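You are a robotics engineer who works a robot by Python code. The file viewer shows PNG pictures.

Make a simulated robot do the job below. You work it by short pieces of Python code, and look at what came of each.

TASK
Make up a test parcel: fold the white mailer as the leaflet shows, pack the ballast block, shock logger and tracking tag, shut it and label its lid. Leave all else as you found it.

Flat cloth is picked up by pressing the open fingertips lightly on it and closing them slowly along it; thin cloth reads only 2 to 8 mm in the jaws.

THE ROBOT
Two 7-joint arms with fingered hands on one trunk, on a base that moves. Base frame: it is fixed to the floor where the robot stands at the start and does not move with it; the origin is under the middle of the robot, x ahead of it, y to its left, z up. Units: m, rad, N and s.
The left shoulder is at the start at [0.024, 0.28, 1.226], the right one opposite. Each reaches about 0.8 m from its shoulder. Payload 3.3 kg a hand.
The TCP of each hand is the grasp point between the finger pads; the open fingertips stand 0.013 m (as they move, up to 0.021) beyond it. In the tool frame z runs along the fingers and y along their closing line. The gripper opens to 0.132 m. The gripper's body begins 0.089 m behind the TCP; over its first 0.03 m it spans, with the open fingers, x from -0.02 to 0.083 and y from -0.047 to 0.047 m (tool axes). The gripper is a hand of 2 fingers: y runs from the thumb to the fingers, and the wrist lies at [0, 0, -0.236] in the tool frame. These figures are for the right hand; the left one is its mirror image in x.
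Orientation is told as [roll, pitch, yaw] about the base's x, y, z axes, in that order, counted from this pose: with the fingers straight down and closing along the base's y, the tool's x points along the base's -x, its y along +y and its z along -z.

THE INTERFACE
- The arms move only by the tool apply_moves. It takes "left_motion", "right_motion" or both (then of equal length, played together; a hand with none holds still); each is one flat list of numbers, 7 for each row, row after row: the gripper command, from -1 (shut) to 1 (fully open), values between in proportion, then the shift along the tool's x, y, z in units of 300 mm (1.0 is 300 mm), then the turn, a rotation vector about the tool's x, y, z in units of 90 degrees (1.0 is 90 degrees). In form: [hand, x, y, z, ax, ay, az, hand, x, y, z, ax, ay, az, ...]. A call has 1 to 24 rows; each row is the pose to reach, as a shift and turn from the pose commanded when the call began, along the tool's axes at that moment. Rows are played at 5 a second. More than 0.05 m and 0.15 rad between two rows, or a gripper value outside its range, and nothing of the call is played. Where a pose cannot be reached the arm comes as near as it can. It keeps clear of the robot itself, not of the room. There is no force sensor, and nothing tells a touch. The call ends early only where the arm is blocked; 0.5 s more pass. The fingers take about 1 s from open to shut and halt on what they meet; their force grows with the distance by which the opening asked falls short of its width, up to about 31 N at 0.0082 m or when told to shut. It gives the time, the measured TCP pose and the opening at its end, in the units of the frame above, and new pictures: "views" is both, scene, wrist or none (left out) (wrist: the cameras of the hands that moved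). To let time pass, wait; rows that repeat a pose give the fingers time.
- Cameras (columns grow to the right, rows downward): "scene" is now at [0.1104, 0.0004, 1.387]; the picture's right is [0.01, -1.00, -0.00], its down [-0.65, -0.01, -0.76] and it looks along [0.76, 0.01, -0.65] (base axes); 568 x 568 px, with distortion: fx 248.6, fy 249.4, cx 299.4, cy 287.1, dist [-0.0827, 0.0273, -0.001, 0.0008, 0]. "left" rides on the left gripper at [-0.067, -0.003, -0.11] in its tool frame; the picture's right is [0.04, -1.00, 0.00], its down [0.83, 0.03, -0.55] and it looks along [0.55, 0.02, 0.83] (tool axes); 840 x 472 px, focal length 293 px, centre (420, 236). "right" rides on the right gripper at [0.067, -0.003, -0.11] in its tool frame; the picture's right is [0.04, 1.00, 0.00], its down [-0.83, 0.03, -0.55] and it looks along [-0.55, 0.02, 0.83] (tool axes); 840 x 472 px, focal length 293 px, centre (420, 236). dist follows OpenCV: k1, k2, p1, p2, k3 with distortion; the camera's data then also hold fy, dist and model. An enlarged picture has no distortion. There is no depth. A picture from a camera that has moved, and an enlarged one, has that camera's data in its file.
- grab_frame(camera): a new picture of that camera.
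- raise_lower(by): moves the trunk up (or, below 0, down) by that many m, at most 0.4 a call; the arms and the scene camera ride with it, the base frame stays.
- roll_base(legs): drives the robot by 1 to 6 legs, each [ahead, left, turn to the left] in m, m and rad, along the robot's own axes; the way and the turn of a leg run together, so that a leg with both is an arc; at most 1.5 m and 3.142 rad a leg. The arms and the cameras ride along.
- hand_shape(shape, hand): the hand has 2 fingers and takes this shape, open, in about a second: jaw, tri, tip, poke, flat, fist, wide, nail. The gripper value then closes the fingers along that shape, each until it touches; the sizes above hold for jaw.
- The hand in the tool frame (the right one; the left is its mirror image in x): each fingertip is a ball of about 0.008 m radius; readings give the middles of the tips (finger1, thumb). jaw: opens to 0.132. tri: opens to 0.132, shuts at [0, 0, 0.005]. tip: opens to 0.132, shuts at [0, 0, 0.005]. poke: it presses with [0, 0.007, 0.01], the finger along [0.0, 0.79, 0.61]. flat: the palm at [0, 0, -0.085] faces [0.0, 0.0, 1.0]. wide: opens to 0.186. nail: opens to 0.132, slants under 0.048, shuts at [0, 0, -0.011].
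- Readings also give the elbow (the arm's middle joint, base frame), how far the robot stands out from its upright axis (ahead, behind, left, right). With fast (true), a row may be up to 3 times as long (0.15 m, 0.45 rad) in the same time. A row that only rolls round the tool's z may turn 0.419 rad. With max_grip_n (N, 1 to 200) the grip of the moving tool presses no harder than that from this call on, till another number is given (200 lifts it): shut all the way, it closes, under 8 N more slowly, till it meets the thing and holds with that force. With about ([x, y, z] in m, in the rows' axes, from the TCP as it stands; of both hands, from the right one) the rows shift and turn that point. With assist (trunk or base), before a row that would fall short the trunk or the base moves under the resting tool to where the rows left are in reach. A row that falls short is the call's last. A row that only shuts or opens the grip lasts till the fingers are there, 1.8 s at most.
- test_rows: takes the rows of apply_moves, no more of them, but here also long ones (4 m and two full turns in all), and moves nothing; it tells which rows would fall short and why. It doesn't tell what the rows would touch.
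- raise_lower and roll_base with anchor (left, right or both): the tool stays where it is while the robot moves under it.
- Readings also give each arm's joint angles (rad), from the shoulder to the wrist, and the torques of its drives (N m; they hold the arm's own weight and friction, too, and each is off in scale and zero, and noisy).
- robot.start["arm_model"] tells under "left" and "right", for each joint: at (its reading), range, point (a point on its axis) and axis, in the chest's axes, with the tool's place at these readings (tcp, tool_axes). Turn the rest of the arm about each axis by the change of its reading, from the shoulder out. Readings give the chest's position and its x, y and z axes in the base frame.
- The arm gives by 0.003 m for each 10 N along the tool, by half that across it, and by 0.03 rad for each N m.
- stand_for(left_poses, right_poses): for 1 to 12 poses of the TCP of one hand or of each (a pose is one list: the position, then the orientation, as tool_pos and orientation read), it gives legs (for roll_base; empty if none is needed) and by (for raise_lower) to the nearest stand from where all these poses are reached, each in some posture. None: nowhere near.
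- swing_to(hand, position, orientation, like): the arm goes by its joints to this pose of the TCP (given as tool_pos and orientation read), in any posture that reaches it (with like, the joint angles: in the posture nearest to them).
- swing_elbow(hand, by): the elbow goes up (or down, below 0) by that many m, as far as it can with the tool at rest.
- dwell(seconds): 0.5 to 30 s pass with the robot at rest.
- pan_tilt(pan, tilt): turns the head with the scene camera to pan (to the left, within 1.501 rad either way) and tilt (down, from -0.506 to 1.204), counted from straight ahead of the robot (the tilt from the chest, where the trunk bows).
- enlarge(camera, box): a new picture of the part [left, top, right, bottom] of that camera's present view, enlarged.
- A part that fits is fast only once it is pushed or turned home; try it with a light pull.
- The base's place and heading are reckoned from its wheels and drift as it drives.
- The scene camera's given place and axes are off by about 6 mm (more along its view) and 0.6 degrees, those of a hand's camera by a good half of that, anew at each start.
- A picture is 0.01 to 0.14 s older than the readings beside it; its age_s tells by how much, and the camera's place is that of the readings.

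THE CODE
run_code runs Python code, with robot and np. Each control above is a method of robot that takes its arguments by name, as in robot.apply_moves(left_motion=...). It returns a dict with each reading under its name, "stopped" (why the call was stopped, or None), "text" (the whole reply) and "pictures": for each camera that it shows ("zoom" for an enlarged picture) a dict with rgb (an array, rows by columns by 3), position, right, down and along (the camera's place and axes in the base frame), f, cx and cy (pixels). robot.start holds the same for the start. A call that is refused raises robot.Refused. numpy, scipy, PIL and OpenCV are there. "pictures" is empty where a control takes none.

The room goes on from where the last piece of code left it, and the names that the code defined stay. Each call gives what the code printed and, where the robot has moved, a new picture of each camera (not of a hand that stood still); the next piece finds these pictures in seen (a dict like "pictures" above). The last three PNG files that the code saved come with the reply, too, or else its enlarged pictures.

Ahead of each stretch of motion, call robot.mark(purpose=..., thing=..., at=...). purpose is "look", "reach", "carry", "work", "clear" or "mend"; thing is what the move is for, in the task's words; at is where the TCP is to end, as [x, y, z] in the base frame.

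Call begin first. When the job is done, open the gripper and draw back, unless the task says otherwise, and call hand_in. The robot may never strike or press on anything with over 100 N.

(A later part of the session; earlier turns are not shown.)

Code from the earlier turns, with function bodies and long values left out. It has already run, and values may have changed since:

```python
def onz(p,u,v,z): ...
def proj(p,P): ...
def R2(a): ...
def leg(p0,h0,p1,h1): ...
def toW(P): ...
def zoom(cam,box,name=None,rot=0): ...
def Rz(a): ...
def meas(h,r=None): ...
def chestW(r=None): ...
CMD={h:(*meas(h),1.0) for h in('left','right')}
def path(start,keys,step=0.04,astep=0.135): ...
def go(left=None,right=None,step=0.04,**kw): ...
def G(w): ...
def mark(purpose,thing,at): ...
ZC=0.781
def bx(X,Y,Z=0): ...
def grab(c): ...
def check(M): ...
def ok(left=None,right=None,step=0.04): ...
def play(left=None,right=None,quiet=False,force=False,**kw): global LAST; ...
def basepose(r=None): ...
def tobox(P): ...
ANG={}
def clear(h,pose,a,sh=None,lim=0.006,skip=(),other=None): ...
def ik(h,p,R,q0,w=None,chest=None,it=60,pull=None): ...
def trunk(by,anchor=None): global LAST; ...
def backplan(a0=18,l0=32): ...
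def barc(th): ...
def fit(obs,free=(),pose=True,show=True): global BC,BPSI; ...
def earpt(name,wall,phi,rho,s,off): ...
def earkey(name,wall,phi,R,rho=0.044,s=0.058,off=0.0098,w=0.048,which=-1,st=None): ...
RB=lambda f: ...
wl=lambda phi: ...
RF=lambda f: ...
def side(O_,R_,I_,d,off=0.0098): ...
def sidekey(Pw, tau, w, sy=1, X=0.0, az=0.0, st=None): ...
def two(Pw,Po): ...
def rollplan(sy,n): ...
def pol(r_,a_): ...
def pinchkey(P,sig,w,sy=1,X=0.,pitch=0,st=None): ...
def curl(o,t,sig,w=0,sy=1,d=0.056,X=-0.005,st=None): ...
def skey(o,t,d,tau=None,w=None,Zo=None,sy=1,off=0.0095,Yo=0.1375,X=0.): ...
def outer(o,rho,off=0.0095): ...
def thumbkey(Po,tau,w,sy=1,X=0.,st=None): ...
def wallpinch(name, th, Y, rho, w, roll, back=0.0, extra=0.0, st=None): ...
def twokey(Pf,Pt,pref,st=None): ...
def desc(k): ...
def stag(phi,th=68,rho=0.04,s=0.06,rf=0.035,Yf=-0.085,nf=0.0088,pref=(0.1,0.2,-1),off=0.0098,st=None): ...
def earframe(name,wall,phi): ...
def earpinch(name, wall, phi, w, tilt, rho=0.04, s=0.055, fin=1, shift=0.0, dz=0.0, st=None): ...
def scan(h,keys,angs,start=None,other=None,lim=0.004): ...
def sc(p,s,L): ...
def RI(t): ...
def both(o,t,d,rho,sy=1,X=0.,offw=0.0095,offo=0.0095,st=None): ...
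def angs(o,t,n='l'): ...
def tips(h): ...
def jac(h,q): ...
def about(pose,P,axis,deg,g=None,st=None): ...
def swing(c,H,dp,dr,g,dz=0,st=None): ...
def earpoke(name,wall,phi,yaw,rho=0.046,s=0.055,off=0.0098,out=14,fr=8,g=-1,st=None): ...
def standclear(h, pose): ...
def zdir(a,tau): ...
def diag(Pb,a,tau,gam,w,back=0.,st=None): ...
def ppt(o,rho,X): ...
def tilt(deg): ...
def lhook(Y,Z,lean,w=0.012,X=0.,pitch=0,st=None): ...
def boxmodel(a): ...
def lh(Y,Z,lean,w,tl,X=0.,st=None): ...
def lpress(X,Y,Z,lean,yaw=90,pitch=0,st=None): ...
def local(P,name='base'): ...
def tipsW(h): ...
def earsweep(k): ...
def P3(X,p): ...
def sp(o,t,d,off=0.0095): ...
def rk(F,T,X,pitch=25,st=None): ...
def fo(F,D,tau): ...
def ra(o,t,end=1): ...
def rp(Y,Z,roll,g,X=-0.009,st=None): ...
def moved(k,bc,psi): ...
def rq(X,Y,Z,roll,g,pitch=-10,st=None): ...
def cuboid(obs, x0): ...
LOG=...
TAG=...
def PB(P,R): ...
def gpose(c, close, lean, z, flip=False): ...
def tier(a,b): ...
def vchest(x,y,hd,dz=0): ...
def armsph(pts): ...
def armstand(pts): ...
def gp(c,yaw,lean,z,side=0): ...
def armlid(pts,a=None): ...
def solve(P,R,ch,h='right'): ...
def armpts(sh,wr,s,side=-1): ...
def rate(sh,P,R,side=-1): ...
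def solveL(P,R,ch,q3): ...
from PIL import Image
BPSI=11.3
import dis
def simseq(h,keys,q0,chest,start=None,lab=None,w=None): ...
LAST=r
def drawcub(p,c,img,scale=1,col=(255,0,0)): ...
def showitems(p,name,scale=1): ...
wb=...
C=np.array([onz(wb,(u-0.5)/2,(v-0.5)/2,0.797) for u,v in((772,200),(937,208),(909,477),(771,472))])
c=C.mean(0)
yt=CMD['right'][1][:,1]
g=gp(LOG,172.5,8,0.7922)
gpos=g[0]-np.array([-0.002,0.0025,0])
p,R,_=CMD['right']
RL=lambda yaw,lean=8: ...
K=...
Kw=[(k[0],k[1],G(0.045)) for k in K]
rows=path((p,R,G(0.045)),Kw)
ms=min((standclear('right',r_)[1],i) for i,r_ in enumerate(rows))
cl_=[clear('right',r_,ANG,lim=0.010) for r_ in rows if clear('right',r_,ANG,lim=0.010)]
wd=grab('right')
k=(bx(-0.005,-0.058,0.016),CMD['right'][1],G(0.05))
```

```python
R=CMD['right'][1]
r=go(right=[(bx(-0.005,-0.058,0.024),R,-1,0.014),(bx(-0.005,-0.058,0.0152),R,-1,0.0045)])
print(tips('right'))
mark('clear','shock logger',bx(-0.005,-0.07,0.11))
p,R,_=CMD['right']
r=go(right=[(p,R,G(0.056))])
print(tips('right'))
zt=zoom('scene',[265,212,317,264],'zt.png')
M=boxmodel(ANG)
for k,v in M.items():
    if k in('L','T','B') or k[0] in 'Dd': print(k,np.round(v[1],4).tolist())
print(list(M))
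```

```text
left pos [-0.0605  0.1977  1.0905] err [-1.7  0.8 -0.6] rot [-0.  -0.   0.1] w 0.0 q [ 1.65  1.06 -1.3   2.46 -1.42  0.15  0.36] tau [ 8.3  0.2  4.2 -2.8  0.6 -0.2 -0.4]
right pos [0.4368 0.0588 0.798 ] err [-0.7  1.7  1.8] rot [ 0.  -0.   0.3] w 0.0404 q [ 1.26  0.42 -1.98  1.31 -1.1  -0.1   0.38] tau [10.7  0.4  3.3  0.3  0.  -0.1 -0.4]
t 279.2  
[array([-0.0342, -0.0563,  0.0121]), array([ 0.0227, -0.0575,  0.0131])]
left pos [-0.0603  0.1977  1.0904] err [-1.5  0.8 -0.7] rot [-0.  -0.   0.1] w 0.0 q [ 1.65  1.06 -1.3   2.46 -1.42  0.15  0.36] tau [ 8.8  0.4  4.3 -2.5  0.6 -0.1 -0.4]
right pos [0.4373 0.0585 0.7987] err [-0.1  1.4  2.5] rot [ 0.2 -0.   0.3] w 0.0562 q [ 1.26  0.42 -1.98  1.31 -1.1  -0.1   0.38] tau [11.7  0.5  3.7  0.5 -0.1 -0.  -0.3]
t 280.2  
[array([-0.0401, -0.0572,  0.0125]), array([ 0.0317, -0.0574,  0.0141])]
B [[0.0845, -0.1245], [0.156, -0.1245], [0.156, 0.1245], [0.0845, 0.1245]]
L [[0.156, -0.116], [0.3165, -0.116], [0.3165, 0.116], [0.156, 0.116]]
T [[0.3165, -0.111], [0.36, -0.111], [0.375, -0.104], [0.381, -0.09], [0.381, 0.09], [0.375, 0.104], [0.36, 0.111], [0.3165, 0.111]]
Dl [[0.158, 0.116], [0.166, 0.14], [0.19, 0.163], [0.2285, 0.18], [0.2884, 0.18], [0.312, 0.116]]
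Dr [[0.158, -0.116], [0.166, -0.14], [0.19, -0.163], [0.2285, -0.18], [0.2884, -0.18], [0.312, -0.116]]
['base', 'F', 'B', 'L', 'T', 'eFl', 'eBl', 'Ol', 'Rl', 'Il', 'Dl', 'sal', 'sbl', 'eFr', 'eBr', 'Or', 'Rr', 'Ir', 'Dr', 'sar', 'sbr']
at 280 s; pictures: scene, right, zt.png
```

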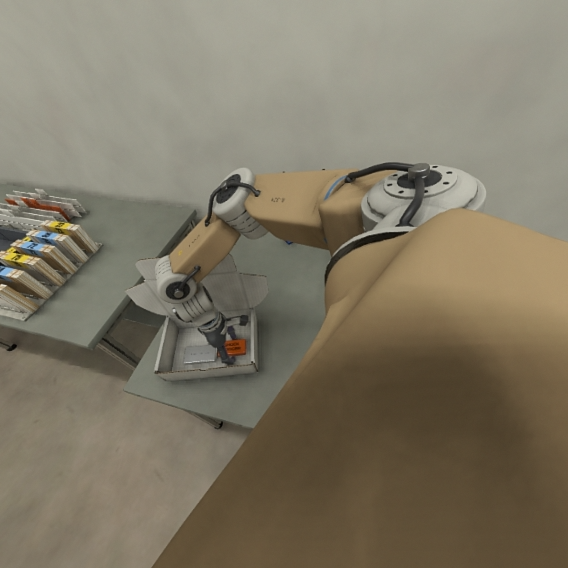

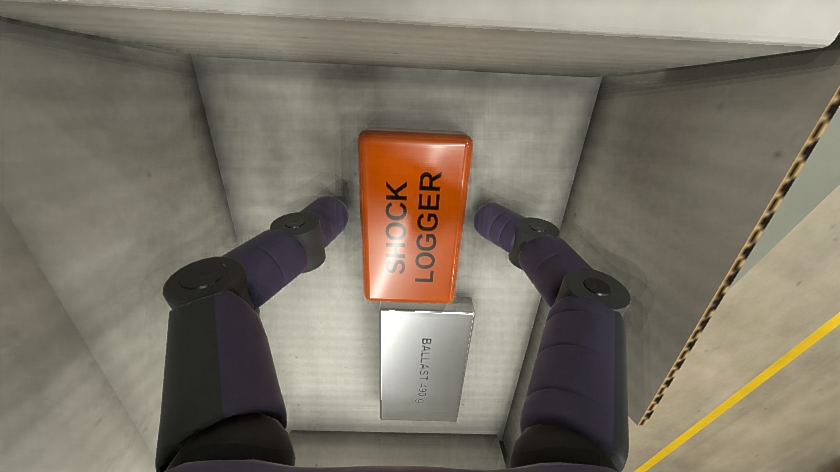

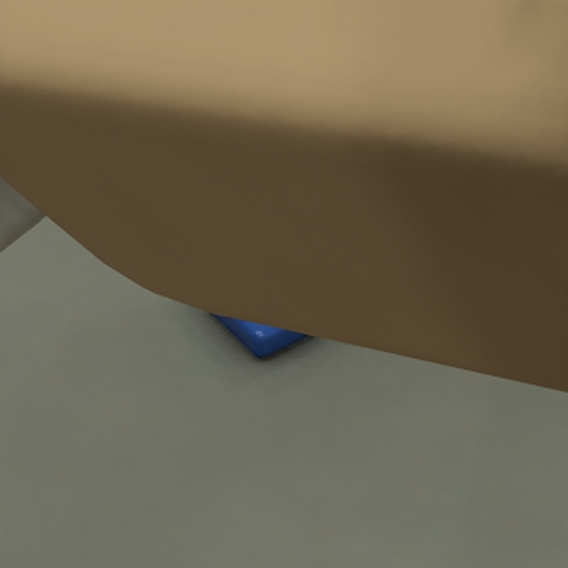

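```python
HX,HZ,CY=0.0845,0.0715,0.1145
Yh=np.array([0,1.,0])
def lidax(phi):
    f=np.radians(phi); return np.array([-np.sin(f),0,np.cos(f)]),np.array([-np.cos(f),0,-np.sin(f)])
def mkkey(h,Pb,w,cam,g,st=None,tipoff=0.004):
    w=w/np.linalg.norm(w); cam=cam-w*(cam@w); cam/=np.linalg.norm(cam)
    z=-w; x=cam if h=='right' else -cam; y=np.cross(z,x)
    R=Rz(BPSI)@np.c_[x,y,z]
    k=(bx(*Pb)-tipoff*R[:,2],R,g)
    return k+(st,) if st else k
def flapkey(h,phi,al,E=68,dyaw=0,tilt=0,u=0.122,d=0.042,g=-1,back=0,st=None):
    s=1 if h=='left' else -1
    uh,nh=lidax(phi); a=np.radians(al); ah=np.radians(al+dyaw); e=np.radians(E); t=np.radians(tilt)
    f=s*Yh*np.cos(a)+nh*np.sin(a); hh=s*Yh*np.cos(ah)+nh*np.sin(ah); out=s*Yh*np.sin(ah)-nh*np.cos(ah)
    P=np.array([HX,s*CY,HZ])+u*uh+d*f
    w0=uh*np.sin(e)+hh*np.cos(e); cam=uh*np.cos(e)-hh*np.sin(e)
    w=w0*np.cos(t)+out*np.sin(t)
    return mkkey(h,P+back*w,w,cam,g,st)
def bestq(h,k,chest,n=24,seed=0):
    rng=np.random.default_rng(seed); rg=np.array(robot.start['arm_model'][h]['range']); res=[]
    for i in range(n):
        q0=rg[:,0]+(rg[:,1]-rg[:,0])*(0.15+0.7*rng.random(7))
        q,e,a,pts=ik(h,k[0],k[1],q0,chest=chest)
        if e<0.002 and a<1: res.append((float(np.min(np.minimum(q-rg[:,0],rg[:,1]-q))),q,pts))
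    res.sort(key=lambda x:-x[0]); return res
def simpath(h,keys,q0,chest,show=True):
    q=np.array(q0,float); rg=np.array(robot.start['arm_model'][h]['range']); out=[]
    for i,k in enumerate(keys):
        rows=path(keys[i-1],[k]) if i else [k]
        we=0
        for r_ in rows:
            q,e,a,pts=ik(h,r_[0],r_[1],q,chest=chest); we=max(we,e+a/200)
        loc=(pts-chest[0])@chest[1]
        if show: print(' ',i,'err %.3f'%we,'q',q.round(2),'reach %.3f'%np.linalg.norm(pts[5]-pts[1]),'elb',loc[3].round(2),'j5',loc[4].round(2),'wr',loc[5].round(2))
        out.append(we)
    return q,max(out)
def stand(Xb,Yb=0,dh=0,dz=0):
    p=bx(Xb,Yb); return vchest(p[0],p[1],BPSI+dh,dz)
for dz in(0,-0.05):
    ch=stand(-0.52,0,0,dz); print('dz',dz)
    for h,q0 in(('right',[1.7,0.4,-2.0,1.3,-1.1,0.1,-1.0]),('left',[1.7,0.4,-2.0,1.3,-1.1,0.1,-1.0])):
        K=[flapkey(h,0,0,tilt=-15,dyaw=10),flapkey(h,0,45,tilt=-5,dyaw=5),flapkey(h,5,96,tilt=5),flapkey(h,30,96,tilt=12),flapkey(h,55,96,tilt=15)]
        print(h); simpath(h,K,q0,ch)
```

```text
dz 0
right
  0 err 0.049 q [ 2.12  0.16 -2.57  1.14 -0.28  0.64 -3.  ] reach 0.501 elb [ 0.27 -0.31  0.13] j5 [ 0.45 -0.24  0.08] wr [ 0.51 -0.22  0.04]
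  1 err 0.002 q [ 2.08  0.2  -2.22  1.25 -0.84  0.38 -2.63] reach 0.472 elb [ 0.28 -0.31  0.13] j5 [ 0.43 -0.19  0.09] wr [ 0.48 -0.19  0.04]
  2 err 0.000 q [ 2.03  0.13 -2.01  1.42 -1.07  0.04 -1.74] reach 0.440 elb [ 0.28 -0.29  0.12] j5 [ 0.39 -0.13  0.08] wr [ 0.43 -0.13  0.02]
  3 err 0.000 q [ 1.92  0.26 -2.12  2.07 -0.96 -0.87 -1.42] reach 0.328 elb [ 0.29 -0.33  0.09] j5 [ 0.3  -0.16 -0.01] wr [ 0.31 -0.15 -0.08]
  4 err 0.000 q [ 1.49  0.12 -2.3   1.97 -1.15 -1.74 -1.19] reach 0.345 elb [ 0.3  -0.29 -0.04] j5 [ 0.26 -0.15 -0.17] wr [ 0.24 -0.17 -0.23]
left
  0 err 0.041 q [ 2.11  0.14 -2.57  1.13 -0.29  0.64 -3.  ] reach 0.502 elb [0.28 0.3  0.13] j5 [0.45 0.23 0.08] wr [0.51 0.22 0.04]
  1 err 0.000 q [ 2.08  0.17 -2.22  1.23 -0.84  0.38 -2.62] reach 0.474 elb [0.28 0.31 0.13] j5 [0.43 0.18 0.09] wr [0.48 0.18 0.04]
  2 err 0.000 q [ 2.03  0.1  -2.01  1.39 -1.08  0.04 -1.73] reach 0.443 elb [0.28 0.28 0.12] j5 [0.39 0.12 0.08] wr [0.43 0.12 0.02]
  3 err 0.000 q [ 1.93  0.22 -2.12  2.05 -0.98 -0.86 -1.38] reach 0.332 elb [0.29 0.32 0.09] j5 [ 0.3   0.15 -0.01] wr [ 0.31  0.15 -0.08]
  4 err 0.000 q [ 1.48  0.11 -2.28  1.95 -1.13 -1.74 -1.23] reach 0.347 elb [ 0.3   0.29 -0.04] j5 [ 0.26  0.14 -0.16] wr [ 0.24  0.16 -0.23]
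dz -0.05
right
  0 err 0.046 q [ 2.21  0.14 -2.57  1.1  -0.3   0.75 -3.  ] reach 0.505 elb [ 0.26 -0.31  0.16] j5 [ 0.45 -0.23  0.12] wr [ 0.51 -0.22  0.09]
  1 err 0.000 q [ 2.17  0.17 -2.22  1.19 -0.89  0.5  -2.65] reach 0.477 elb [ 0.26 -0.31  0.15] j5 [ 0.42 -0.19  0.14] wr [ 0.48 -0.19  0.09]
  2 err 0.000 q [ 2.14  0.12 -2.    1.38 -1.12  0.15 -1.76] reach 0.444 elb [ 0.27 -0.29  0.15] j5 [ 0.38 -0.13  0.13] wr [ 0.43 -0.13  0.07]
  3 err 0.000 q [ 2.06  0.28 -2.07  2.11 -1.04 -0.73 -1.35] reach 0.318 elb [ 0.27 -0.33  0.13] j5 [ 0.29 -0.16  0.03] wr [ 0.3  -0.15 -0.03]
  4 err 0.496 q [ 1.68 -0.4  -2.57  2.01 -1.47 -0.77  0.76] reach 0.330 elb [ 0.28 -0.15  0.01] j5 [ 0.2  -0.08 -0.16] wr [ 0.23 -0.13 -0.21]
left
  0 err 0.039 q [ 2.2   0.12 -2.57  1.09 -0.31  0.75 -3.  ] reach 0.506 elb [0.26 0.3  0.15] j5 [0.45 0.23 0.12] wr [0.51 0.22 0.09]
  1 err 0.000 q [ 2.17  0.14 -2.22  1.18 -0.9   0.5  -2.64] reach 0.479 elb [0.26 0.3  0.15] j5 [0.42 0.18 0.14] wr [0.48 0.18 0.09]
  2 err 0.000 q [ 2.14  0.09 -2.01  1.35 -1.12  0.17 -1.75] reach 0.447 elb [0.27 0.28 0.15] j5 [0.38 0.12 0.13] wr [0.42 0.12 0.07]
  3 err 0.000 q [ 2.07  0.23 -2.07  2.09 -1.05 -0.72 -1.32] reach 0.321 elb [0.27 0.32 0.13] j5 [0.29 0.15 0.03] wr [ 0.3   0.15 -0.03]
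  4 err 0.480 q [ 1.68 -0.4  -2.57  1.98 -1.47 -0.8   0.71] reach 0.335 elb [0.28 0.15 0.01] j5 [ 0.21  0.08 -0.16] wr [ 0.23  0.13 -0.21]
at 280 s; pictures: none, as the robot has not moved
```

```python
TAG[:2]=[0.930,-0.066]
p,R,g0=CMD['right']
RT=lambda yaw,lean: gp(TAG,yaw,lean,0)[1]
gt=gp(TAG,222.6,36,0.7905); gw=G(0.094)
preT=gt[0]-0.065*gt[1][:,2]+[0,0,0.005]
K=[(bx(-0.005,-0.058,0.05),R,g0,0.03),
   (bx(-0.005,-0.075,0.10),RL(BPSI+92,7),g0,0.035),
   (bx(0.0,-0.15,0.112),RL(122,4),G(0.06),0.045),
   (bx(0.035,-0.255,0.11),RL(150,2),G(0.07),0.045),
   (np.array([0.67,-0.17,0.925]),RT(186,14),G(0.08),0.045),
   (preT+[0,0,0.135],gt[1],gw,0.045)]
q=simseq('right',K,np.array(LAST['right_joint angles']),chestW(),start=CMD['right'])
rows=path(CMD['right'],K)
cl_=[clear('right',r_,ANG,lim=0.006) for r_ in rows if clear('right',r_,ANG,lim=0.006)]; print(cl_)
c=chestW(); ch=(c[0]-[0,0,0.135],c[1])
q=simseq('right',[(preT,gt[1],gw),(gt[0],gt[1],gw)],q,ch)
print(ok(right=K))
```

```text
0 2 err 0.0000 q [ 1.37  0.44 -2.04  1.42 -1.12 -0.04  0.47] elbow [ 0.52 -0.04  1.25] reach 0.438 stand 0.237 lid 0.083 ('cam', np.float64(0.319))
1 2 err 0.0000 q [ 1.55  0.53 -2.12  1.69 -1.12 -0.02  0.56] elbow [ 0.54 -0.05  1.29] reach 0.395 stand 0.246 lid 0.095 ('cam', np.float64(0.302))
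2 3 err 0.0000 q [ 1.61  0.78 -2.21  2.07 -1.08 -0.23  0.31] elbow [ 0.58 -0.11  1.31] reach 0.326 stand 0.243 lid 0.105 ('cam', np.float64(0.235))
3 4 err 0.0000 q [ 1.56  1.29 -2.2   2.24 -1.07 -0.41 -0.54] elbow [ 0.62 -0.25  1.3 ] reach 0.291 stand 0.215 lid 0.108 ('fp', np.float64(0.146))
4 5 err 0.0000 q [ 1.62  1.68 -2.04  2.01 -1.15 -0.42 -1.74] elbow [ 0.6  -0.36  1.3 ] reach 0.336 stand 0.207 lid 0.132 ('wrist', np.float64(0.186))
5 6 err 0.0000 q [ 1.63  1.55 -2.04  1.16 -0.56  0.07 -2.95] elbow [ 0.61 -0.33  1.3 ] reach 0.492 stand 0.207 lid 0.184 ('wrist', np.float64(0.326))
[{'Ir': 'palm-20o'}, {'Ir': 'fp-10o'}, {'Rr': 'cam-0i', 'Ir': 'tp-2i'}, {'Rr': 'cam-11o'}, {'Rr': 'cam-8i'}, {'Rr': 'palm-22i'}, {'Rr': 'palm-9o'}, {'eFr': 'fm-10o', 'Or': 'fm-8i'}, {'eBr': 'tm-8i', 'Or': 'ttip-8i'}, {'Or': 'tm+3o'}]
0 1 err 0.0000 q [ 1.8   1.54 -2.23  1.16 -0.55  0.07 -2.94] elbow [ 0.61 -0.33  1.17] reach 0.492 stand 0.080 lid 0.183 ('wrist', np.float64(0.289))
1 2 err 0.0000 q [ 1.33  1.24 -2.22  0.75 -0.18  0.31 -2.65] elbow [ 0.62 -0.25  1.14] reach 0.541 stand 0.082 lid 0.149 ('wrist', np.float64(0.319))
True
at 280 s; pictures: scene
```

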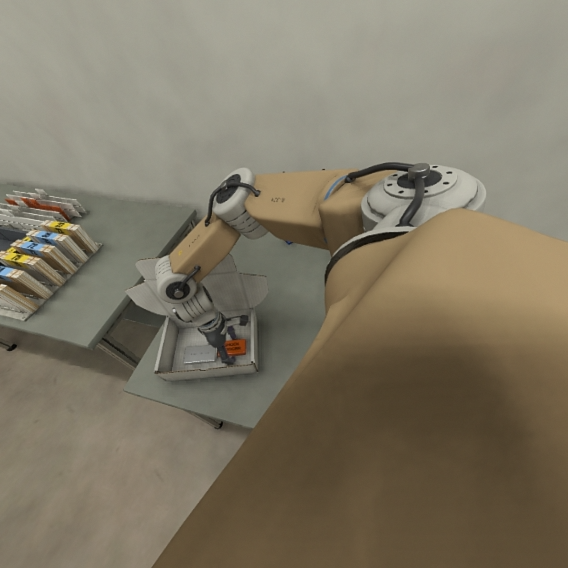

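```python
import types,builtins
def gl(f):
    out=set()
    def rec(c):
        for i in dis.get_instructions(c):
            if i.opname=='LOAD_GLOBAL': out.add(i.argval)
        for k in c.co_consts:
            if isinstance(k,types.CodeType): rec(k)
    rec(f.__code__); return out
use={}
for n,f in list(globals().items()):
    if isinstance(f,types.FunctionType) and f.__globals__ is globals():
        for g_ in gl(f):
            v=globals().get(g_)
            if v is not None and not callable(v) and not isinstance(v,types.ModuleType): use.setdefault(g_,[]).append(n)
for k,v in use.items():
    x=globals()[k]; print(k, (str(x)[:60].replace('\n',' ')), v[:6])
```

```text
C0 [[ 0.7855 -0.5115  0.8   ]  [ 0.744  -0.5875  0.8   ]  [ 0.7 ['uv']
U [0.9538 0.3003] ['uv']
V [ 0.3003 -0.9538] ['uv']
robot <__main__.Robot object at 0x7f61887bc980> ['zoom', 'play', 'test', 'mark', 'shape', 'grab']
pos [0.5806 0.8867] ['torobot']
hd -62 ['torobot']
RW [[ 0.4447  0.8957  0.    ]  [-0.8957  0.4447 -0.    ]  [-0.  ['toW', 'toB', 'picW', 'meas', 'chestW', 'PB']
WO [1.1083 0.9046 0.    ] ['toW', 'toB']
names ['toW', 'toB', 'grab', 'zoom', 'ray', 'onz', 'proj', 'tri',  ['res']
obs [({'position': array([ 0.1093, -0.0008,  1.3348]), 'right':  ['res']
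R0 [[-1.  0.  0.]  [ 0.  1.  0.]  [ 0.  0. -1.]] ['E2R', 'R2E', 'O', 'bhook']
LAST {'stopped': None, 'text': "time: 280.2\nleft_tool_pos: [1.25 ['meas', 'chestW', 'shape', 'basepose', 'roll', 'trunk']
AM {'left': {'at': [1.99334, 0.19495, -1.95128, 1.70571, -1.222 ['fk', 'ik']
BASEKEYS {'left_fingertips', 'chest axes', 'left_joint torques', 'lef ['report']
CMD {'left': (array([-0.0588,  0.1969,  1.0911]), array([[ 0.930 ['report', 'play', 'go', 'test', 'shape', 'resync']
ZC 0.781 ['fitbox', 'bx', 'tobox']
BC [0.431 0.115] ['bx', 'tobox', 'fit']
BPSI 11.3 ['bx', 'OB', 'boxT', 'tobox', 'hookO', 'fit']
seen {'scene': {'position': array([1.0332, 0.7058, 1.46  ]), 'rig ['pics']
WH -1.11 ['basepose']
ANG {'F': 88, 'B': 89, 'L': 0, 'eBl': 90, 'eFl': 90, 'Ol': 90.64 ['fit', 'earpt', 'earframe', 'angs', 'lh', 'local']
FT {'jaw': ([0, 0.043, 0.07, 0.132], [[0.038, -0.043, 0.02, -0. ['fing']
SHAPE {'left': 'jaw', 'right': 'jaw'} ['handsph']
SOLID {'table': ([(0.287, 0.341), (1.069, 0.23), (0.87, -1.1), (0. ['clear']
ml (array([0.3496, 0.2975, 0.865 ]), array([[ 0.9631,  0.2661,  ['tilt']
XB [0.9589 0.2838 0.    ] ['tilt']
L0 (array([0.3928, 0.0594, 0.7855]), array([[ 0.3734, -0.9268,  ['tilt']
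YB [-0.2838  0.9589  0.    ] ['tilt']
piv [0.3453 0.2946 0.778 ] ['tilt']
HZ 0.0715 ['boxmodel0', 'flapkey']
flat {'F': 86.78822267528457, 'B': 89.5769095578644, 'L': 1.38997 ['earsweep']
PSI0 27.264865651998953 ['moved']
BC0 [0.3025 0.2213] ['moved']
ZT 0.778 ['cuboid', 'drawcub', 'showitems']
h0 0.17000000000000015 ['tier']
z1 {'position': array([0.1989, 0.3535, 1.0294]), 'right': array ['tier']
p0 [-0.0067 -0.0246] ['tier']
Cl [[ 0.9994  0.0003  0.0331]  [-0.0003  0.9999  0.0014]  [-0.0 ['vchest']
cl [0.0146 0.0043 1.174 ] ['vchest']
L1 0.2925893026069135 ['armpts']
L2 0.2000057499173461 ['armpts']
BAL [  0.7414  -0.5409 -28.       0.0506   0.0905   0.0139] ['showitems']
TAG [ 0.93   -0.066  42.559   0.046   0.0706  0.0112] ['showitems', 'RT']
LOG [ 0.5981 -0.3242 -7.5     0.0789  0.0437  0.0172] ['showitems', 'RL']
Yh [0. 1. 0.] ['flapkey']
HX 0.0845 ['flapkey']
CY 0.1145 ['flapkey']
at 280 s; pictures: none, as the robot has not moved
```

```python
def dev(hz):
    global HZ
    HZ=hz; N=boxmodel(ANG); return max(np.abs(N[k][0]-M[k][0]).max() for k in M)
cand=np.round(np.arange(-0.005,0.0051,0.00025),5)
dv=[dev(x) for x in cand]; HZ=float(cand[int(np.argmin(dv))]); print(HZ,min(dv))
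LHX,LHZ=0.0845,0.0715
print('lid hinge in model',(boxmodel(ANG)['L'][0]@np.array([0.156,0,0,1])).round(4),(boxmodel(ANG)['Rl'][0]@np.r_[np.mean(boxmodel(ANG)['Rl'][1],0),0,1]).round(4))
def flapkey(h,phi,al,E=68,dyaw=0,tilt=0,u=0.122,d=0.042,g=-1,back=0,st=None,camsign=-1):
    s=1 if h=='left' else -1
    uh,nh=lidax(phi); a=np.radians(al); ah=np.radians(al+dyaw); e=np.radians(E); t=np.radians(tilt)
    f=s*Yh*np.cos(a)+nh*np.sin(a); hh=s*Yh*np.cos(ah)+nh*np.sin(ah); out=s*Yh*np.sin(ah)-nh*np.cos(ah)
    P=np.array([LHX,s*CY,LHZ])+u*uh+d*f
    w0=uh*np.sin(e)+hh*np.cos(e); cam=camsign*(uh*np.cos(e)-hh*np.sin(e))
    w=w0*np.cos(t)+out*np.sin(t)
    return mkkey(h,P+back*w,w,cam,g,st)
cl_=[clear('right',r_,ANG,lim=0.006) for r_ in rows if clear('right',r_,ANG,lim=0.006)]; print(cl_)
q=simseq('right',K,np.array(LAST['right_joint angles']),chestW(),start=CMD['right'])
```

```text
-0.0015 0.0
lid hinge in model [0.0842 0.     0.07   1.    ] [0.     0.1228 0.0706 1.    ]
[]
0 2 err 0.0000 q [ 1.37  0.44 -2.04  1.42 -1.12 -0.04  0.47] elbow [ 0.52 -0.04  1.25] reach 0.438 stand 0.237 lid 0.045 ('cam', np.float64(0.319))
1 2 err 0.0000 q [ 1.55  0.53 -2.12  1.69 -1.12 -0.02  0.56] elbow [ 0.54 -0.05  1.29] reach 0.395 stand 0.246 lid 0.072 ('cam', np.float64(0.302))
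2 3 err 0.0000 q [ 1.61  0.78 -2.21  2.07 -1.08 -0.23  0.31] elbow [ 0.58 -0.11  1.31] reach 0.326 stand 0.243 lid 0.093 ('cam', np.float64(0.235))
3 4 err 0.0000 q [ 1.56  1.29 -2.2   2.24 -1.07 -0.41 -0.54] elbow [ 0.62 -0.25  1.3 ] reach 0.291 stand 0.215 lid 0.099 ('fp', np.float64(0.146))
4 5 err 0.0000 q [ 1.62  1.68 -2.04  2.01 -1.15 -0.42 -1.74] elbow [ 0.6  -0.36  1.3 ] reach 0.336 stand 0.207 lid 0.147 ('wrist', np.float64(0.186))
5 6 err 0.0000 q [ 1.63  1.55 -2.04  1.16 -0.56  0.07 -2.95] elbow [ 0.61 -0.33  1.3 ] reach 0.492 stand 0.207 lid 0.239 ('wrist', np.float64(0.326))
at 280 s; pictures: none, as the robot has not moved
```

```python
K[-1]=(preT+[0,0,0.135],RT(220,36),gw,0.045)
mark('reach','tracking tag',gt[0])
r=go(right=K,max_grip_n=200)
print(toW(LAST['right_elbow']))
q,e,a,pts=ik('right',*meas('right'),np.array(LAST['right_joint angles']))
print(armstand(pts-[0,0,0.135]),armlid(pts-[0,0,0.135]))
if not r['stopped'] and armstand(pts-[0,0,0.135])>0.04:
    r=trunk(-0.135)
    print(chestW()[0],toW(LAST['right_elbow']),tipsW('right'))
wb=grab('right'); showitems(wb,'wb.png',2)
```

```text
left pos [-0.0595  0.1938  1.0907] err [-0.8 -3.1 -0.4] rot [-0.   0.1  0.1] w 0.0 q [ 1.66  1.06 -1.29  2.45 -1.42  0.17  0.36] tau [ 8.8 -0.4  4.2 -2.9  0.6 -0.1 -0.3]
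right pos [ 0.9002 -0.0913  0.9889] err [0.5 2.5 1.8] rot [-0.2 -0.   0.1] w 0.0921 q [ 1.5   1.57 -1.85  1.21 -0.62 -0.01 -2.93] tau [ 3.5  0.5  5.  -0.6  1.1 -0.2 -0.3]
t 285.2  
[ 0.6144 -0.3317  1.2993]
0.075 0.239
left pos [-0.0593  0.195   0.9573] err [0. 0. 0.] rot [0. 0. 0.] w 0.0 q [ 1.64  1.06 -1.22  2.48 -1.46  0.18  0.38] tau [ 8.   0.1  3.9 -2.8  0.7 -0.2 -0.4]
right pos [ 0.8987 -0.0926  0.8549] err [0. 0. 0.] rot [0. 0. 0.] w 0.0921 q [ 1.5   1.59 -1.84  1.23 -0.61 -0.01 -2.92] tau [ 3.3  0.4  4.8 -1.   1.1 -0.1 -0.3]
t 287.4  
[ 0.0652 -0.1681  1.1777] [ 0.6128 -0.3307  1.1709] [array([ 0.9361, -0.1322,  0.8513]), array([ 0.8651, -0.0488,  0.8499])]
at 287 s; pictures: scene, right, left, wb.png
```

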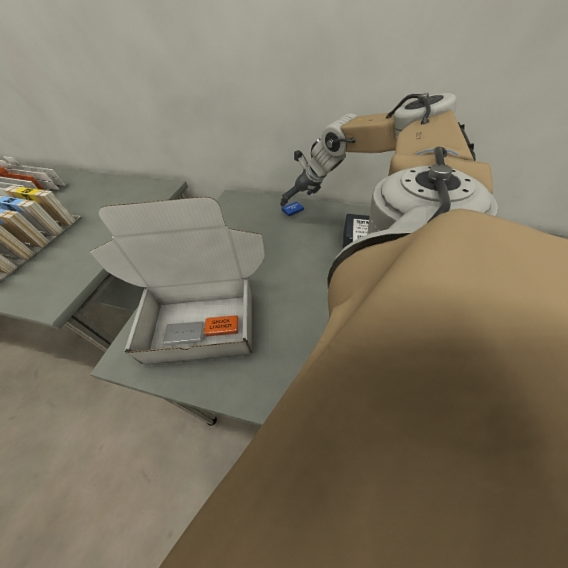

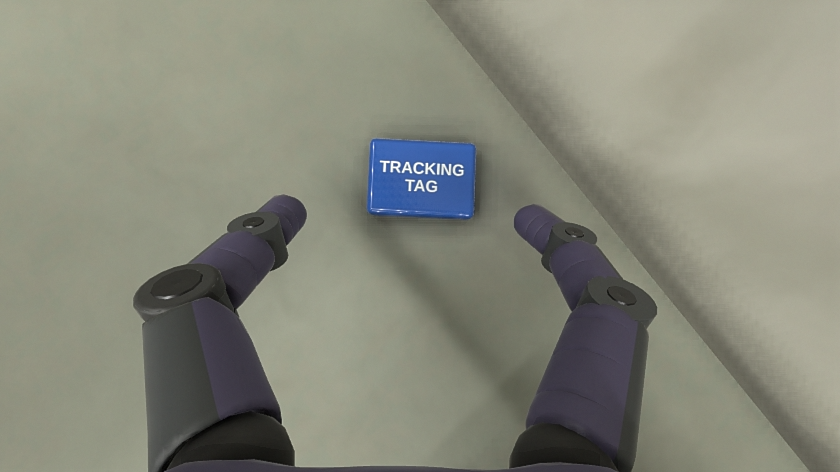

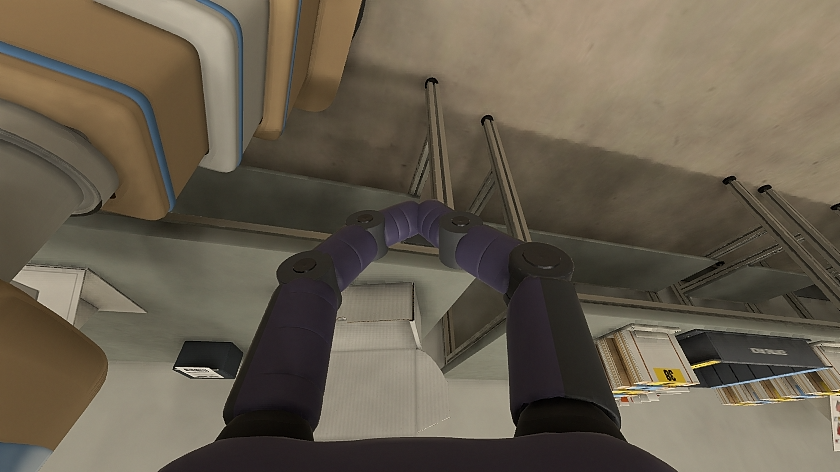

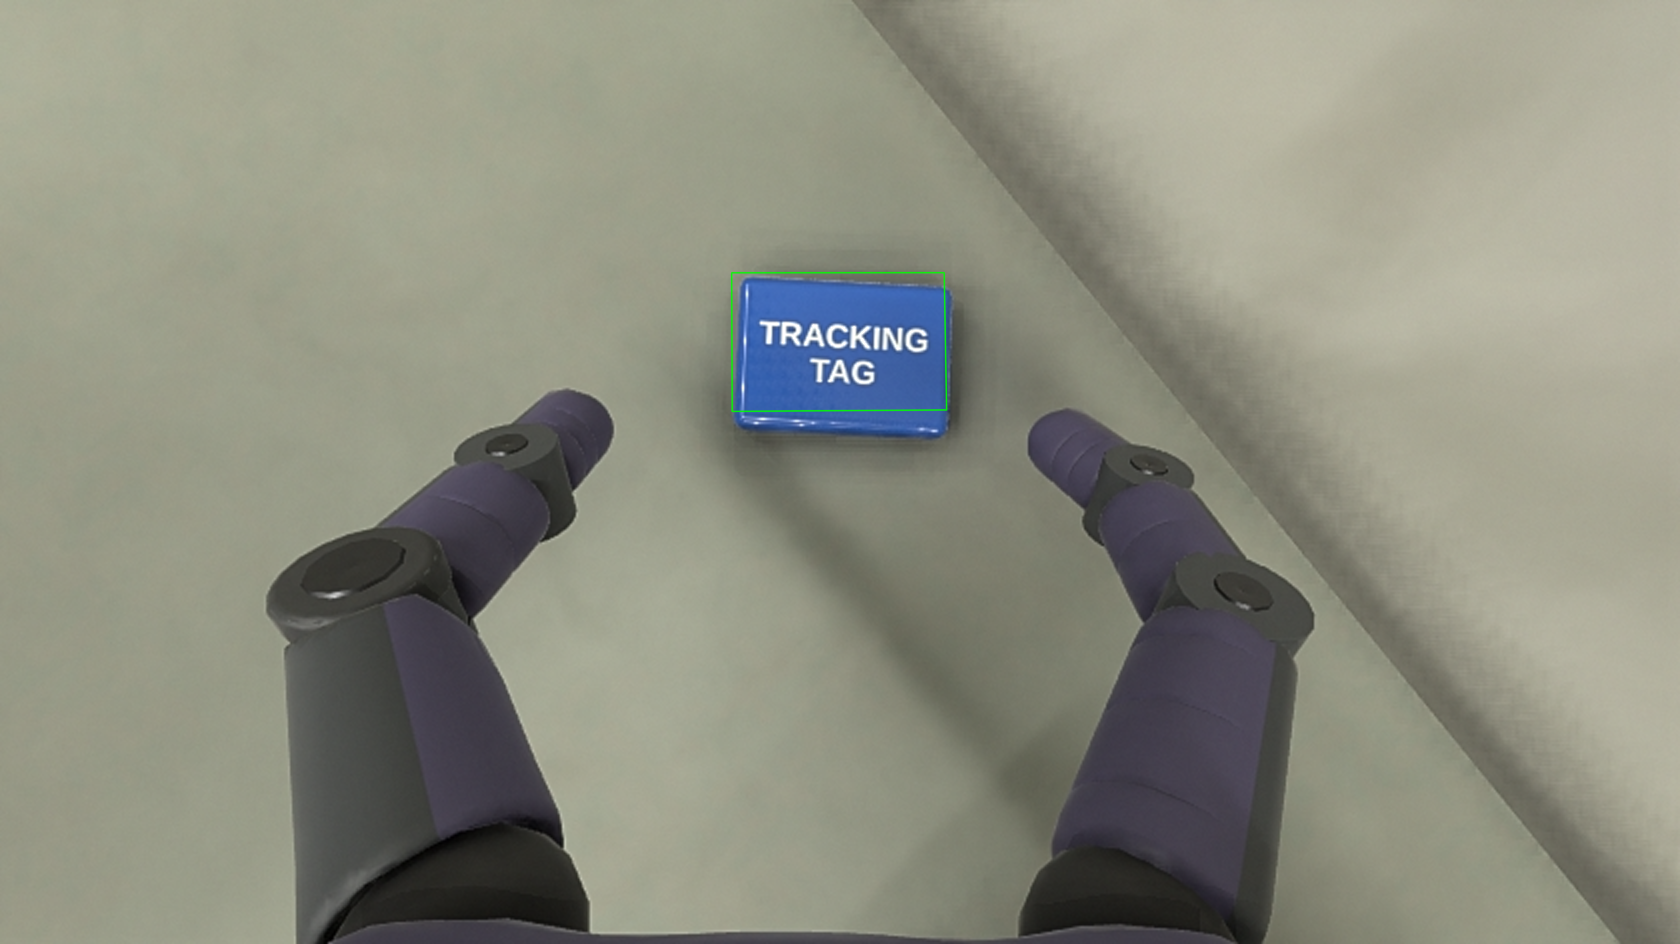

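```python
TC=[(738,277),(953,287),(948,426),(734,417)]
C=np.array([onz(wb,(u-0.5)/2,(v-0.5)/2,0.789) for u,v in TC]); c=C.mean(0); print(c,[np.linalg.norm(C[i]-C[(i+1)%4]).round(4) for i in range(4)])
d=(C[0]-C[1]+C[3]-C[2]); yw=np.degrees(np.arctan2(d[1],d[0]))-90; print(yw)
yt=CMD['right'][1][:,1]
TAG[:2]=c[:2]+0.003*yt[:2]; TAG[2]=yw
gt=gp(TAG,180+yw,36,0.7905)
mark('reach','tracking tag',gt[0])
K=[(gt[0]-0.02*gt[1][:,2],gt[1],G(0.09),0.03),(gt[0],gt[1],G(0.085),0.01)]
r=go(right=K); print(tipsW('right'))
wc=grab('right'); zc=zoom('right',[280,130,560,290],'zc.png')
im=Image.open('zc.png'); im.resize((im.width*2,im.height*2),Image.BICUBIC).save('zc.png')
```

```text
[ 0.9286 -0.0696  0.789 ] [np.float64(0.0716), np.float64(0.0467), np.float64(0.0705), np.float64(0.0466)]
39.76661526683745
left pos [-0.0599  0.1949  0.956 ] err [-0.6 -0.  -1.3] rot [0. 0. 0.] w 0.0 q [ 1.63  1.06 -1.22  2.48 -1.46  0.17  0.39] tau [ 8.6  0.   4.2 -2.9  0.6 -0.1 -0.4]
right pos [ 0.9293 -0.0728  0.7936] err [ 1.   0.9 -0.9] rot [ 0.1 -0.  -0.1] w 0.0812 q [ 1.26  1.33 -1.94  0.85 -0.32  0.2  -2.78] tau [ 4.4  3.9  2.4 -1.8  0.4 -0.2 -0.3]
t 288.6  
[array([ 0.9621, -0.1083,  0.7894]), array([ 0.8987, -0.0315,  0.7898])]
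at 289 s; pictures: scene, right, zc.png
```

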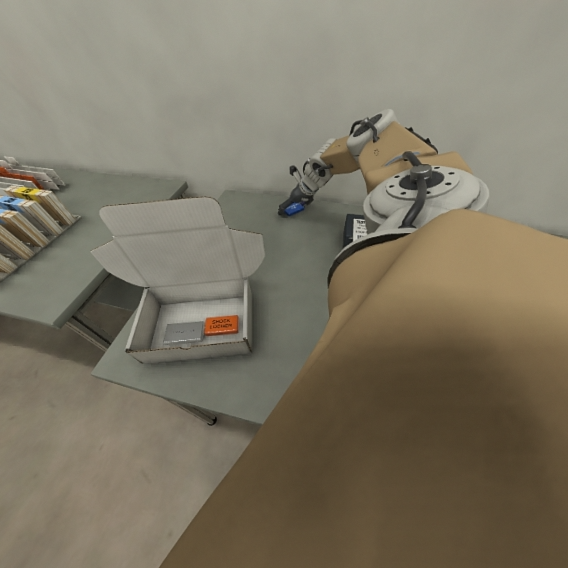

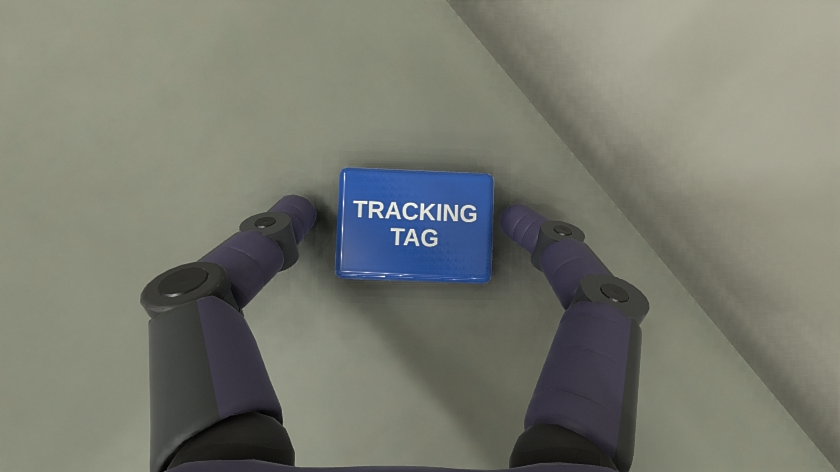

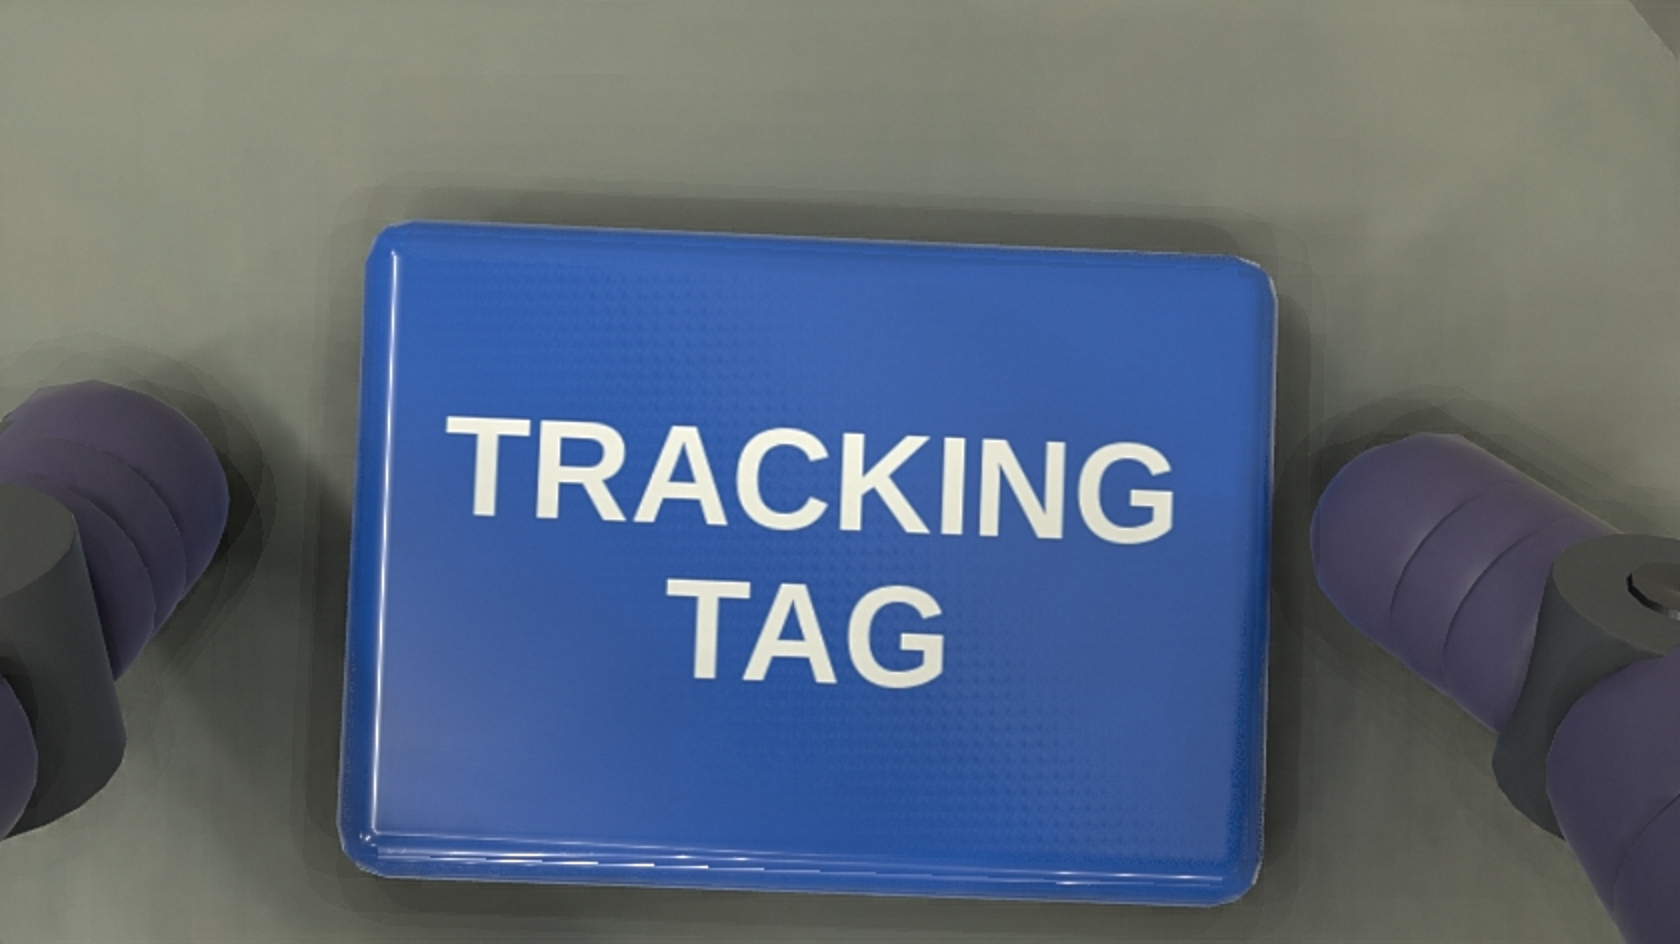

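```python
def txtbox(p,box):
    im=p['rgb'][box[1]:box[3],box[0]:box[2]].astype(float)
    w=np.clip((im[...,0]-110)/100,0,1)
    ys,xs=np.mgrid[box[1]:box[3],box[0]:box[2]]
    P=np.array([onz(p,u,v,0.79) for u,v in zip(xs[w>0.05],ys[w>0.05])]); ww=w[w>0.05]
    m=(P*ww[:,None]).sum(0)/ww.sum(); cov=((P-m).T*ww)@(P-m)/ww.sum()
    return m,np.sqrt(np.linalg.eigvalsh(cov[:2,:2])[-1]),p['position'][2]-0.79
a=txtbox(wb,(377,155,467,198)); b=txtbox(wc,(349,195,480,252))
print(a,b)
# true size s*(h-dz)/h equal in both
dz=(a[1]-b[1])/(a[1]/a[2]-b[1]/b[2]); print('top z',0.79+dz)
print([ (proj(wc,t)).round(1) for t in tipsW('right')])
```

```text
(array([ 0.9301, -0.0685,  0.79  ]), np.float64(0.01403121107705703), np.float64(0.19129999999999991)) (array([ 0.9292, -0.0683,  0.79  ]), np.float64(0.014347523962587889), np.float64(0.13329999999999997))
top z 0.7992255261599052
[array([528., 222.]), array([310.5, 213.9])]
at 289 s; pictures: none, as the robot has not moved
```

```python
def bluearea(p,box,z):
    im=p['rgb'][box[1]:box[3],box[0]:box[2]].astype(float)
    b=(im[...,2]-im[...,0])/(im.sum(2)+1)
    return b
def edges(p,row,x0,x1):
    im=p['rgb'][row-2:row+3,x0:x1].astype(float).mean(0)
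    b=(im[:,2]-im[:,0])/(im.sum(1)+1); bg=np.median(b[:4]); i=np.where(b>bg+0.2)[0]; a_,b_=i[0],i[-1]
    th1=(bg+b[a_+2])/2; th2=(np.median(b[-4:])+b[b_-2])/2
    j=a_-2
    while b[j+1]<th1: j+=1
    xl=j+(th1-b[j])/(b[j+1]-b[j])
    j=b_+2
    while b[j-1]<th2: j-=1
    xr=j-(th2-b[j])/(b[j-1]-b[j])
    return x0+xl,x0+xr
e1=edges(wb,201,355,490); e2=edges(wc,258,325,502); print(e1,e2)
for z in(0.782,0.786,0.79,0.794,0.798):
    print(z,np.linalg.norm(onz(wb,e1[0],201,z)-onz(wb,e1[1],201,z)).round(4),np.linalg.norm(onz(wc,e2[0],258,z)-onz(wc,e2[1],258,z)).round(4))
```

```text
(np.float64(366.82887619346036), np.float64(473.6174780954219)) (np.float64(335.3957756823386), np.float64(490.82972565196826))
0.782 0.073 0.0746
0.786 0.0715 0.0725
0.79 0.0701 0.0704
0.794 0.0686 0.0683
0.798 0.0671 0.0662
at 289 s; pictures: none, as the robot has not moved
```

```python
p,R,_=CMD['right']
r=go(right=[(p,R,-1)],max_grip_n=12)
print(tipsW('right'))
if 0.06<LAST['right_width']<0.074:
    mark('carry','tracking tag',bx(0.046,-0.012,0.017))
    r=go(right=[(p+[0,0,0.005],R,-1,0.0025),(p+[-0.008,-0.005,0.025],R,-1,0.011)])
    print(tipsW('right'))
```

```text
left pos [-0.0595  0.1949  0.956 ] err [-0.2 -0.1 -1.3] rot [0. 0. 0.] w 0.0 q [ 1.63  1.06 -1.22  2.48 -1.46  0.17  0.39] tau [ 8.6  0.4  4.3 -2.7  0.6 -0.1 -0.3]
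right pos [ 0.9305 -0.0744  0.793 ] err [ 2.2 -0.7 -1.5] rot [ 0.1 -0.2 -0.1] w 0.0752 q [ 1.26  1.33 -1.94  0.85 -0.32  0.2  -2.78] tau [ 4.9  2.6  2.7 -0.2  0.3  0.4 -0.2]
t 289.5  
[array([ 0.9613, -0.1068,  0.7888]), array([ 0.9022, -0.0364,  0.7888])]
at 290 s; pictures: scene, right
```

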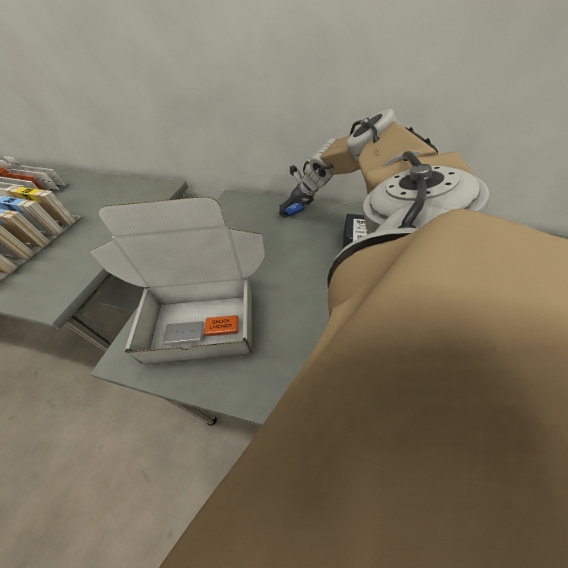

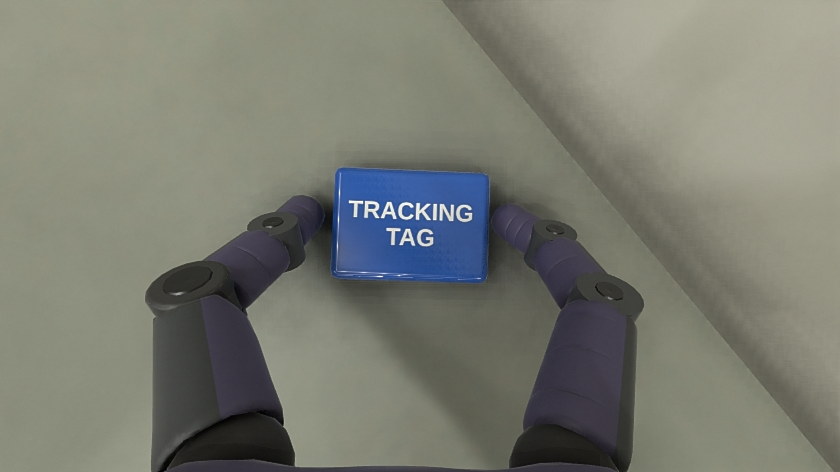

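```python
p,R,_=CMD['right']
mark('reach','tracking tag',p+[0,0,0.002])
r=play(right=[(p+[0,0,0.001],R,-1),(p+[0,0,0.002],R,-1),(p+[0,0,0.002],R,-1)])
print(tipsW('right'))
```

```text
left pos [-0.0593  0.1949  0.956 ] err [-0.  -0.1 -1.3] rot [0. 0. 0.] w 0.0 q [ 1.63  1.06 -1.22  2.48 -1.46  0.17  0.39] tau [ 8.3  0.6  4.1 -2.6  0.6 -0.1 -0.3]
right pos [ 0.9287 -0.0726  0.7949] err [ 0.4  1.1 -1.6] rot [ 0.1  0.1 -0.1] w 0.0643 q [ 1.27  1.33 -1.94  0.86 -0.33  0.19 -2.78] tau [ 5.9  4.1  3.5 -1.6  0.7 -0.1 -0.3]
t 291.2  
[array([ 0.9554, -0.0998,  0.7908]), array([ 0.904 , -0.0382,  0.7914])]
at 291 s; pictures: scene, right
```

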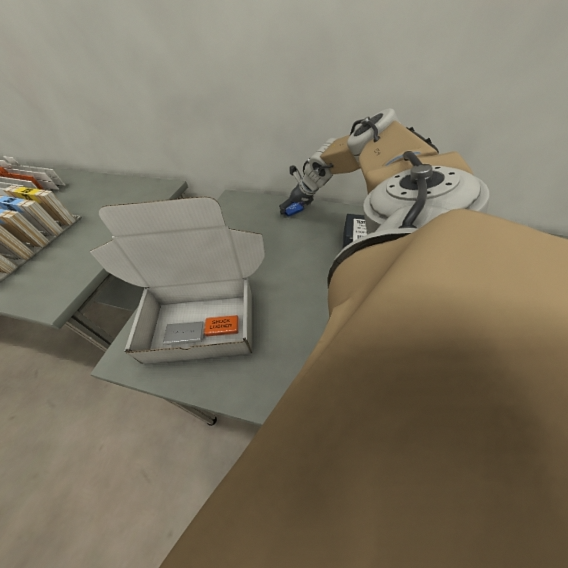

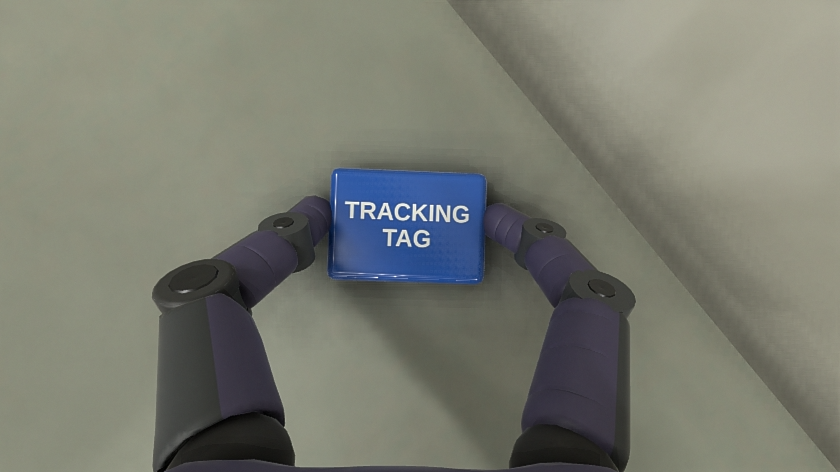

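```python
p,R,_=CMD['right']
AN=(np.array([0.675,-0.115,0.915]),RT(198,30),-1)
K=[(p+[0,0,0.005],R,-1,0.0025),(p+[-0.012,-0.004,0.035],R,-1,0.015),(np.array([0.83,-0.095,0.89]),RT(212,34),-1,0.04),AN]
Kw=[(k[0],k[1],G(0.066)) for k in K]
q=simseq('right',Kw,np.array(LAST['right_joint angles']),chestW(),start=(p,R,G(0.066)))
print(clear('right',Kw[-1],ANG,lim=0.04))
S3=bx(-0.48,0)[:2]; p0,h0=basepose()
a,l,t=leg(p0,h0,S3,np.radians(BPSI)); print(S3,a,l,t)
pp=p0.copy();hh=h0
for i in range(60):
    pp=pp+R2(hh+t/120)@np.array([a,l])/60; hh+=t/60
    if i%10==9:
        print(pp.round(3),np.degrees(hh).round(1),'edge',((0.237+0.141*pp[1]-pp[0])/1.01).round(3),end=' ')
        q=simseq('right',[Kw[-1]],q,vchest(pp[0],pp[1],np.degrees(hh),0.003))
print(ok(right=K))
```

```text
0 1 err 0.0000 q [ 1.46  1.31 -2.23  0.87 -0.27  0.21 -2.68] elbow [ 0.62 -0.26  1.15] reach 0.530 stand 0.082 lid 0.205 ('wrist', np.float64(0.316))
1 1 err 0.0000 q [ 1.69  1.43 -2.25  1.05 -0.43  0.11 -2.8 ] elbow [ 0.62 -0.29  1.16] reach 0.508 stand 0.083 lid 0.224 ('wrist', np.float64(0.306))
2 3 err 0.0000 q [ 1.82  1.72 -1.87  1.66 -0.97 -0.36 -2.65] elbow [ 0.6  -0.37  1.16] reach 0.405 stand 0.071 lid 0.221 ('wrist', np.float64(0.239))
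3 4 err 0.0000 q [ 0.03  1.98 -0.32  2.4  -1.12 -0.46 -1.46] elbow [ 0.6  -0.32  1.29] reach 0.257 stand 0.071 lid 0.165 ('wrist', np.float64(0.167))
{}
[-0.0397  0.0209] 0.056389814447050705 0.22211373189627964 -1.014777794524641
[ 0.028 -0.152] 59.8 edge 0.186 0 1 err 0.0000 q [-0.37  1.94  0.14  2.15 -1.07 -0.39 -1.72] elbow [ 0.55 -0.34  1.27] reach 0.310 stand 0.132 lid 0.172 ('wrist', np.float64(0.167))
[ 0.003 -0.123] 50.1 edge 0.215 0 1 err 0.0000 q [-0.7   2.14  0.36  1.93 -0.86 -0.27 -1.85] elbow [ 0.5  -0.33  1.28] reach 0.358 stand 0.156 lid 0.174 ('wrist', np.float64(0.167))
[-0.017 -0.09 ] 40.4 edge 0.239 0 1 err 0.0000 q [-0.91  2.31  0.53  1.69 -0.76 -0.14 -1.98] elbow [ 0.46 -0.32  1.28] reach 0.404 stand 0.163 lid 0.173 ('wrist', np.float64(0.167))
[-0.031 -0.055] 30.7 edge 0.258 0 1 err 0.0000 q [-1.08  2.49  0.65  1.44 -0.7  -0.   -2.11] elbow [ 0.41 -0.3   1.27] reach 0.449 stand 0.159 lid 0.171 ('wrist', np.float64(0.167))
[-0.038 -0.017] 21.0 edge 0.27 0 1 err 0.0588 q [-1.15  2.57  0.74  1.17 -0.67  0.14 -2.24] elbow [ 0.37 -0.31  1.26] reach 0.488 stand 0.147 lid 0.215 ('wrist', np.float64(0.167))
[-0.04   0.021] 11.3 edge 0.277 0 1 err 0.1572 q [-1.15  2.57  0.75  1.   -0.6   0.25 -2.31] elbow [ 0.31 -0.34  1.26] reach 0.509 stand 0.134 lid 0.285 ('wrist', np.float64(0.167))
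True
at 291 s; pictures: scene
```

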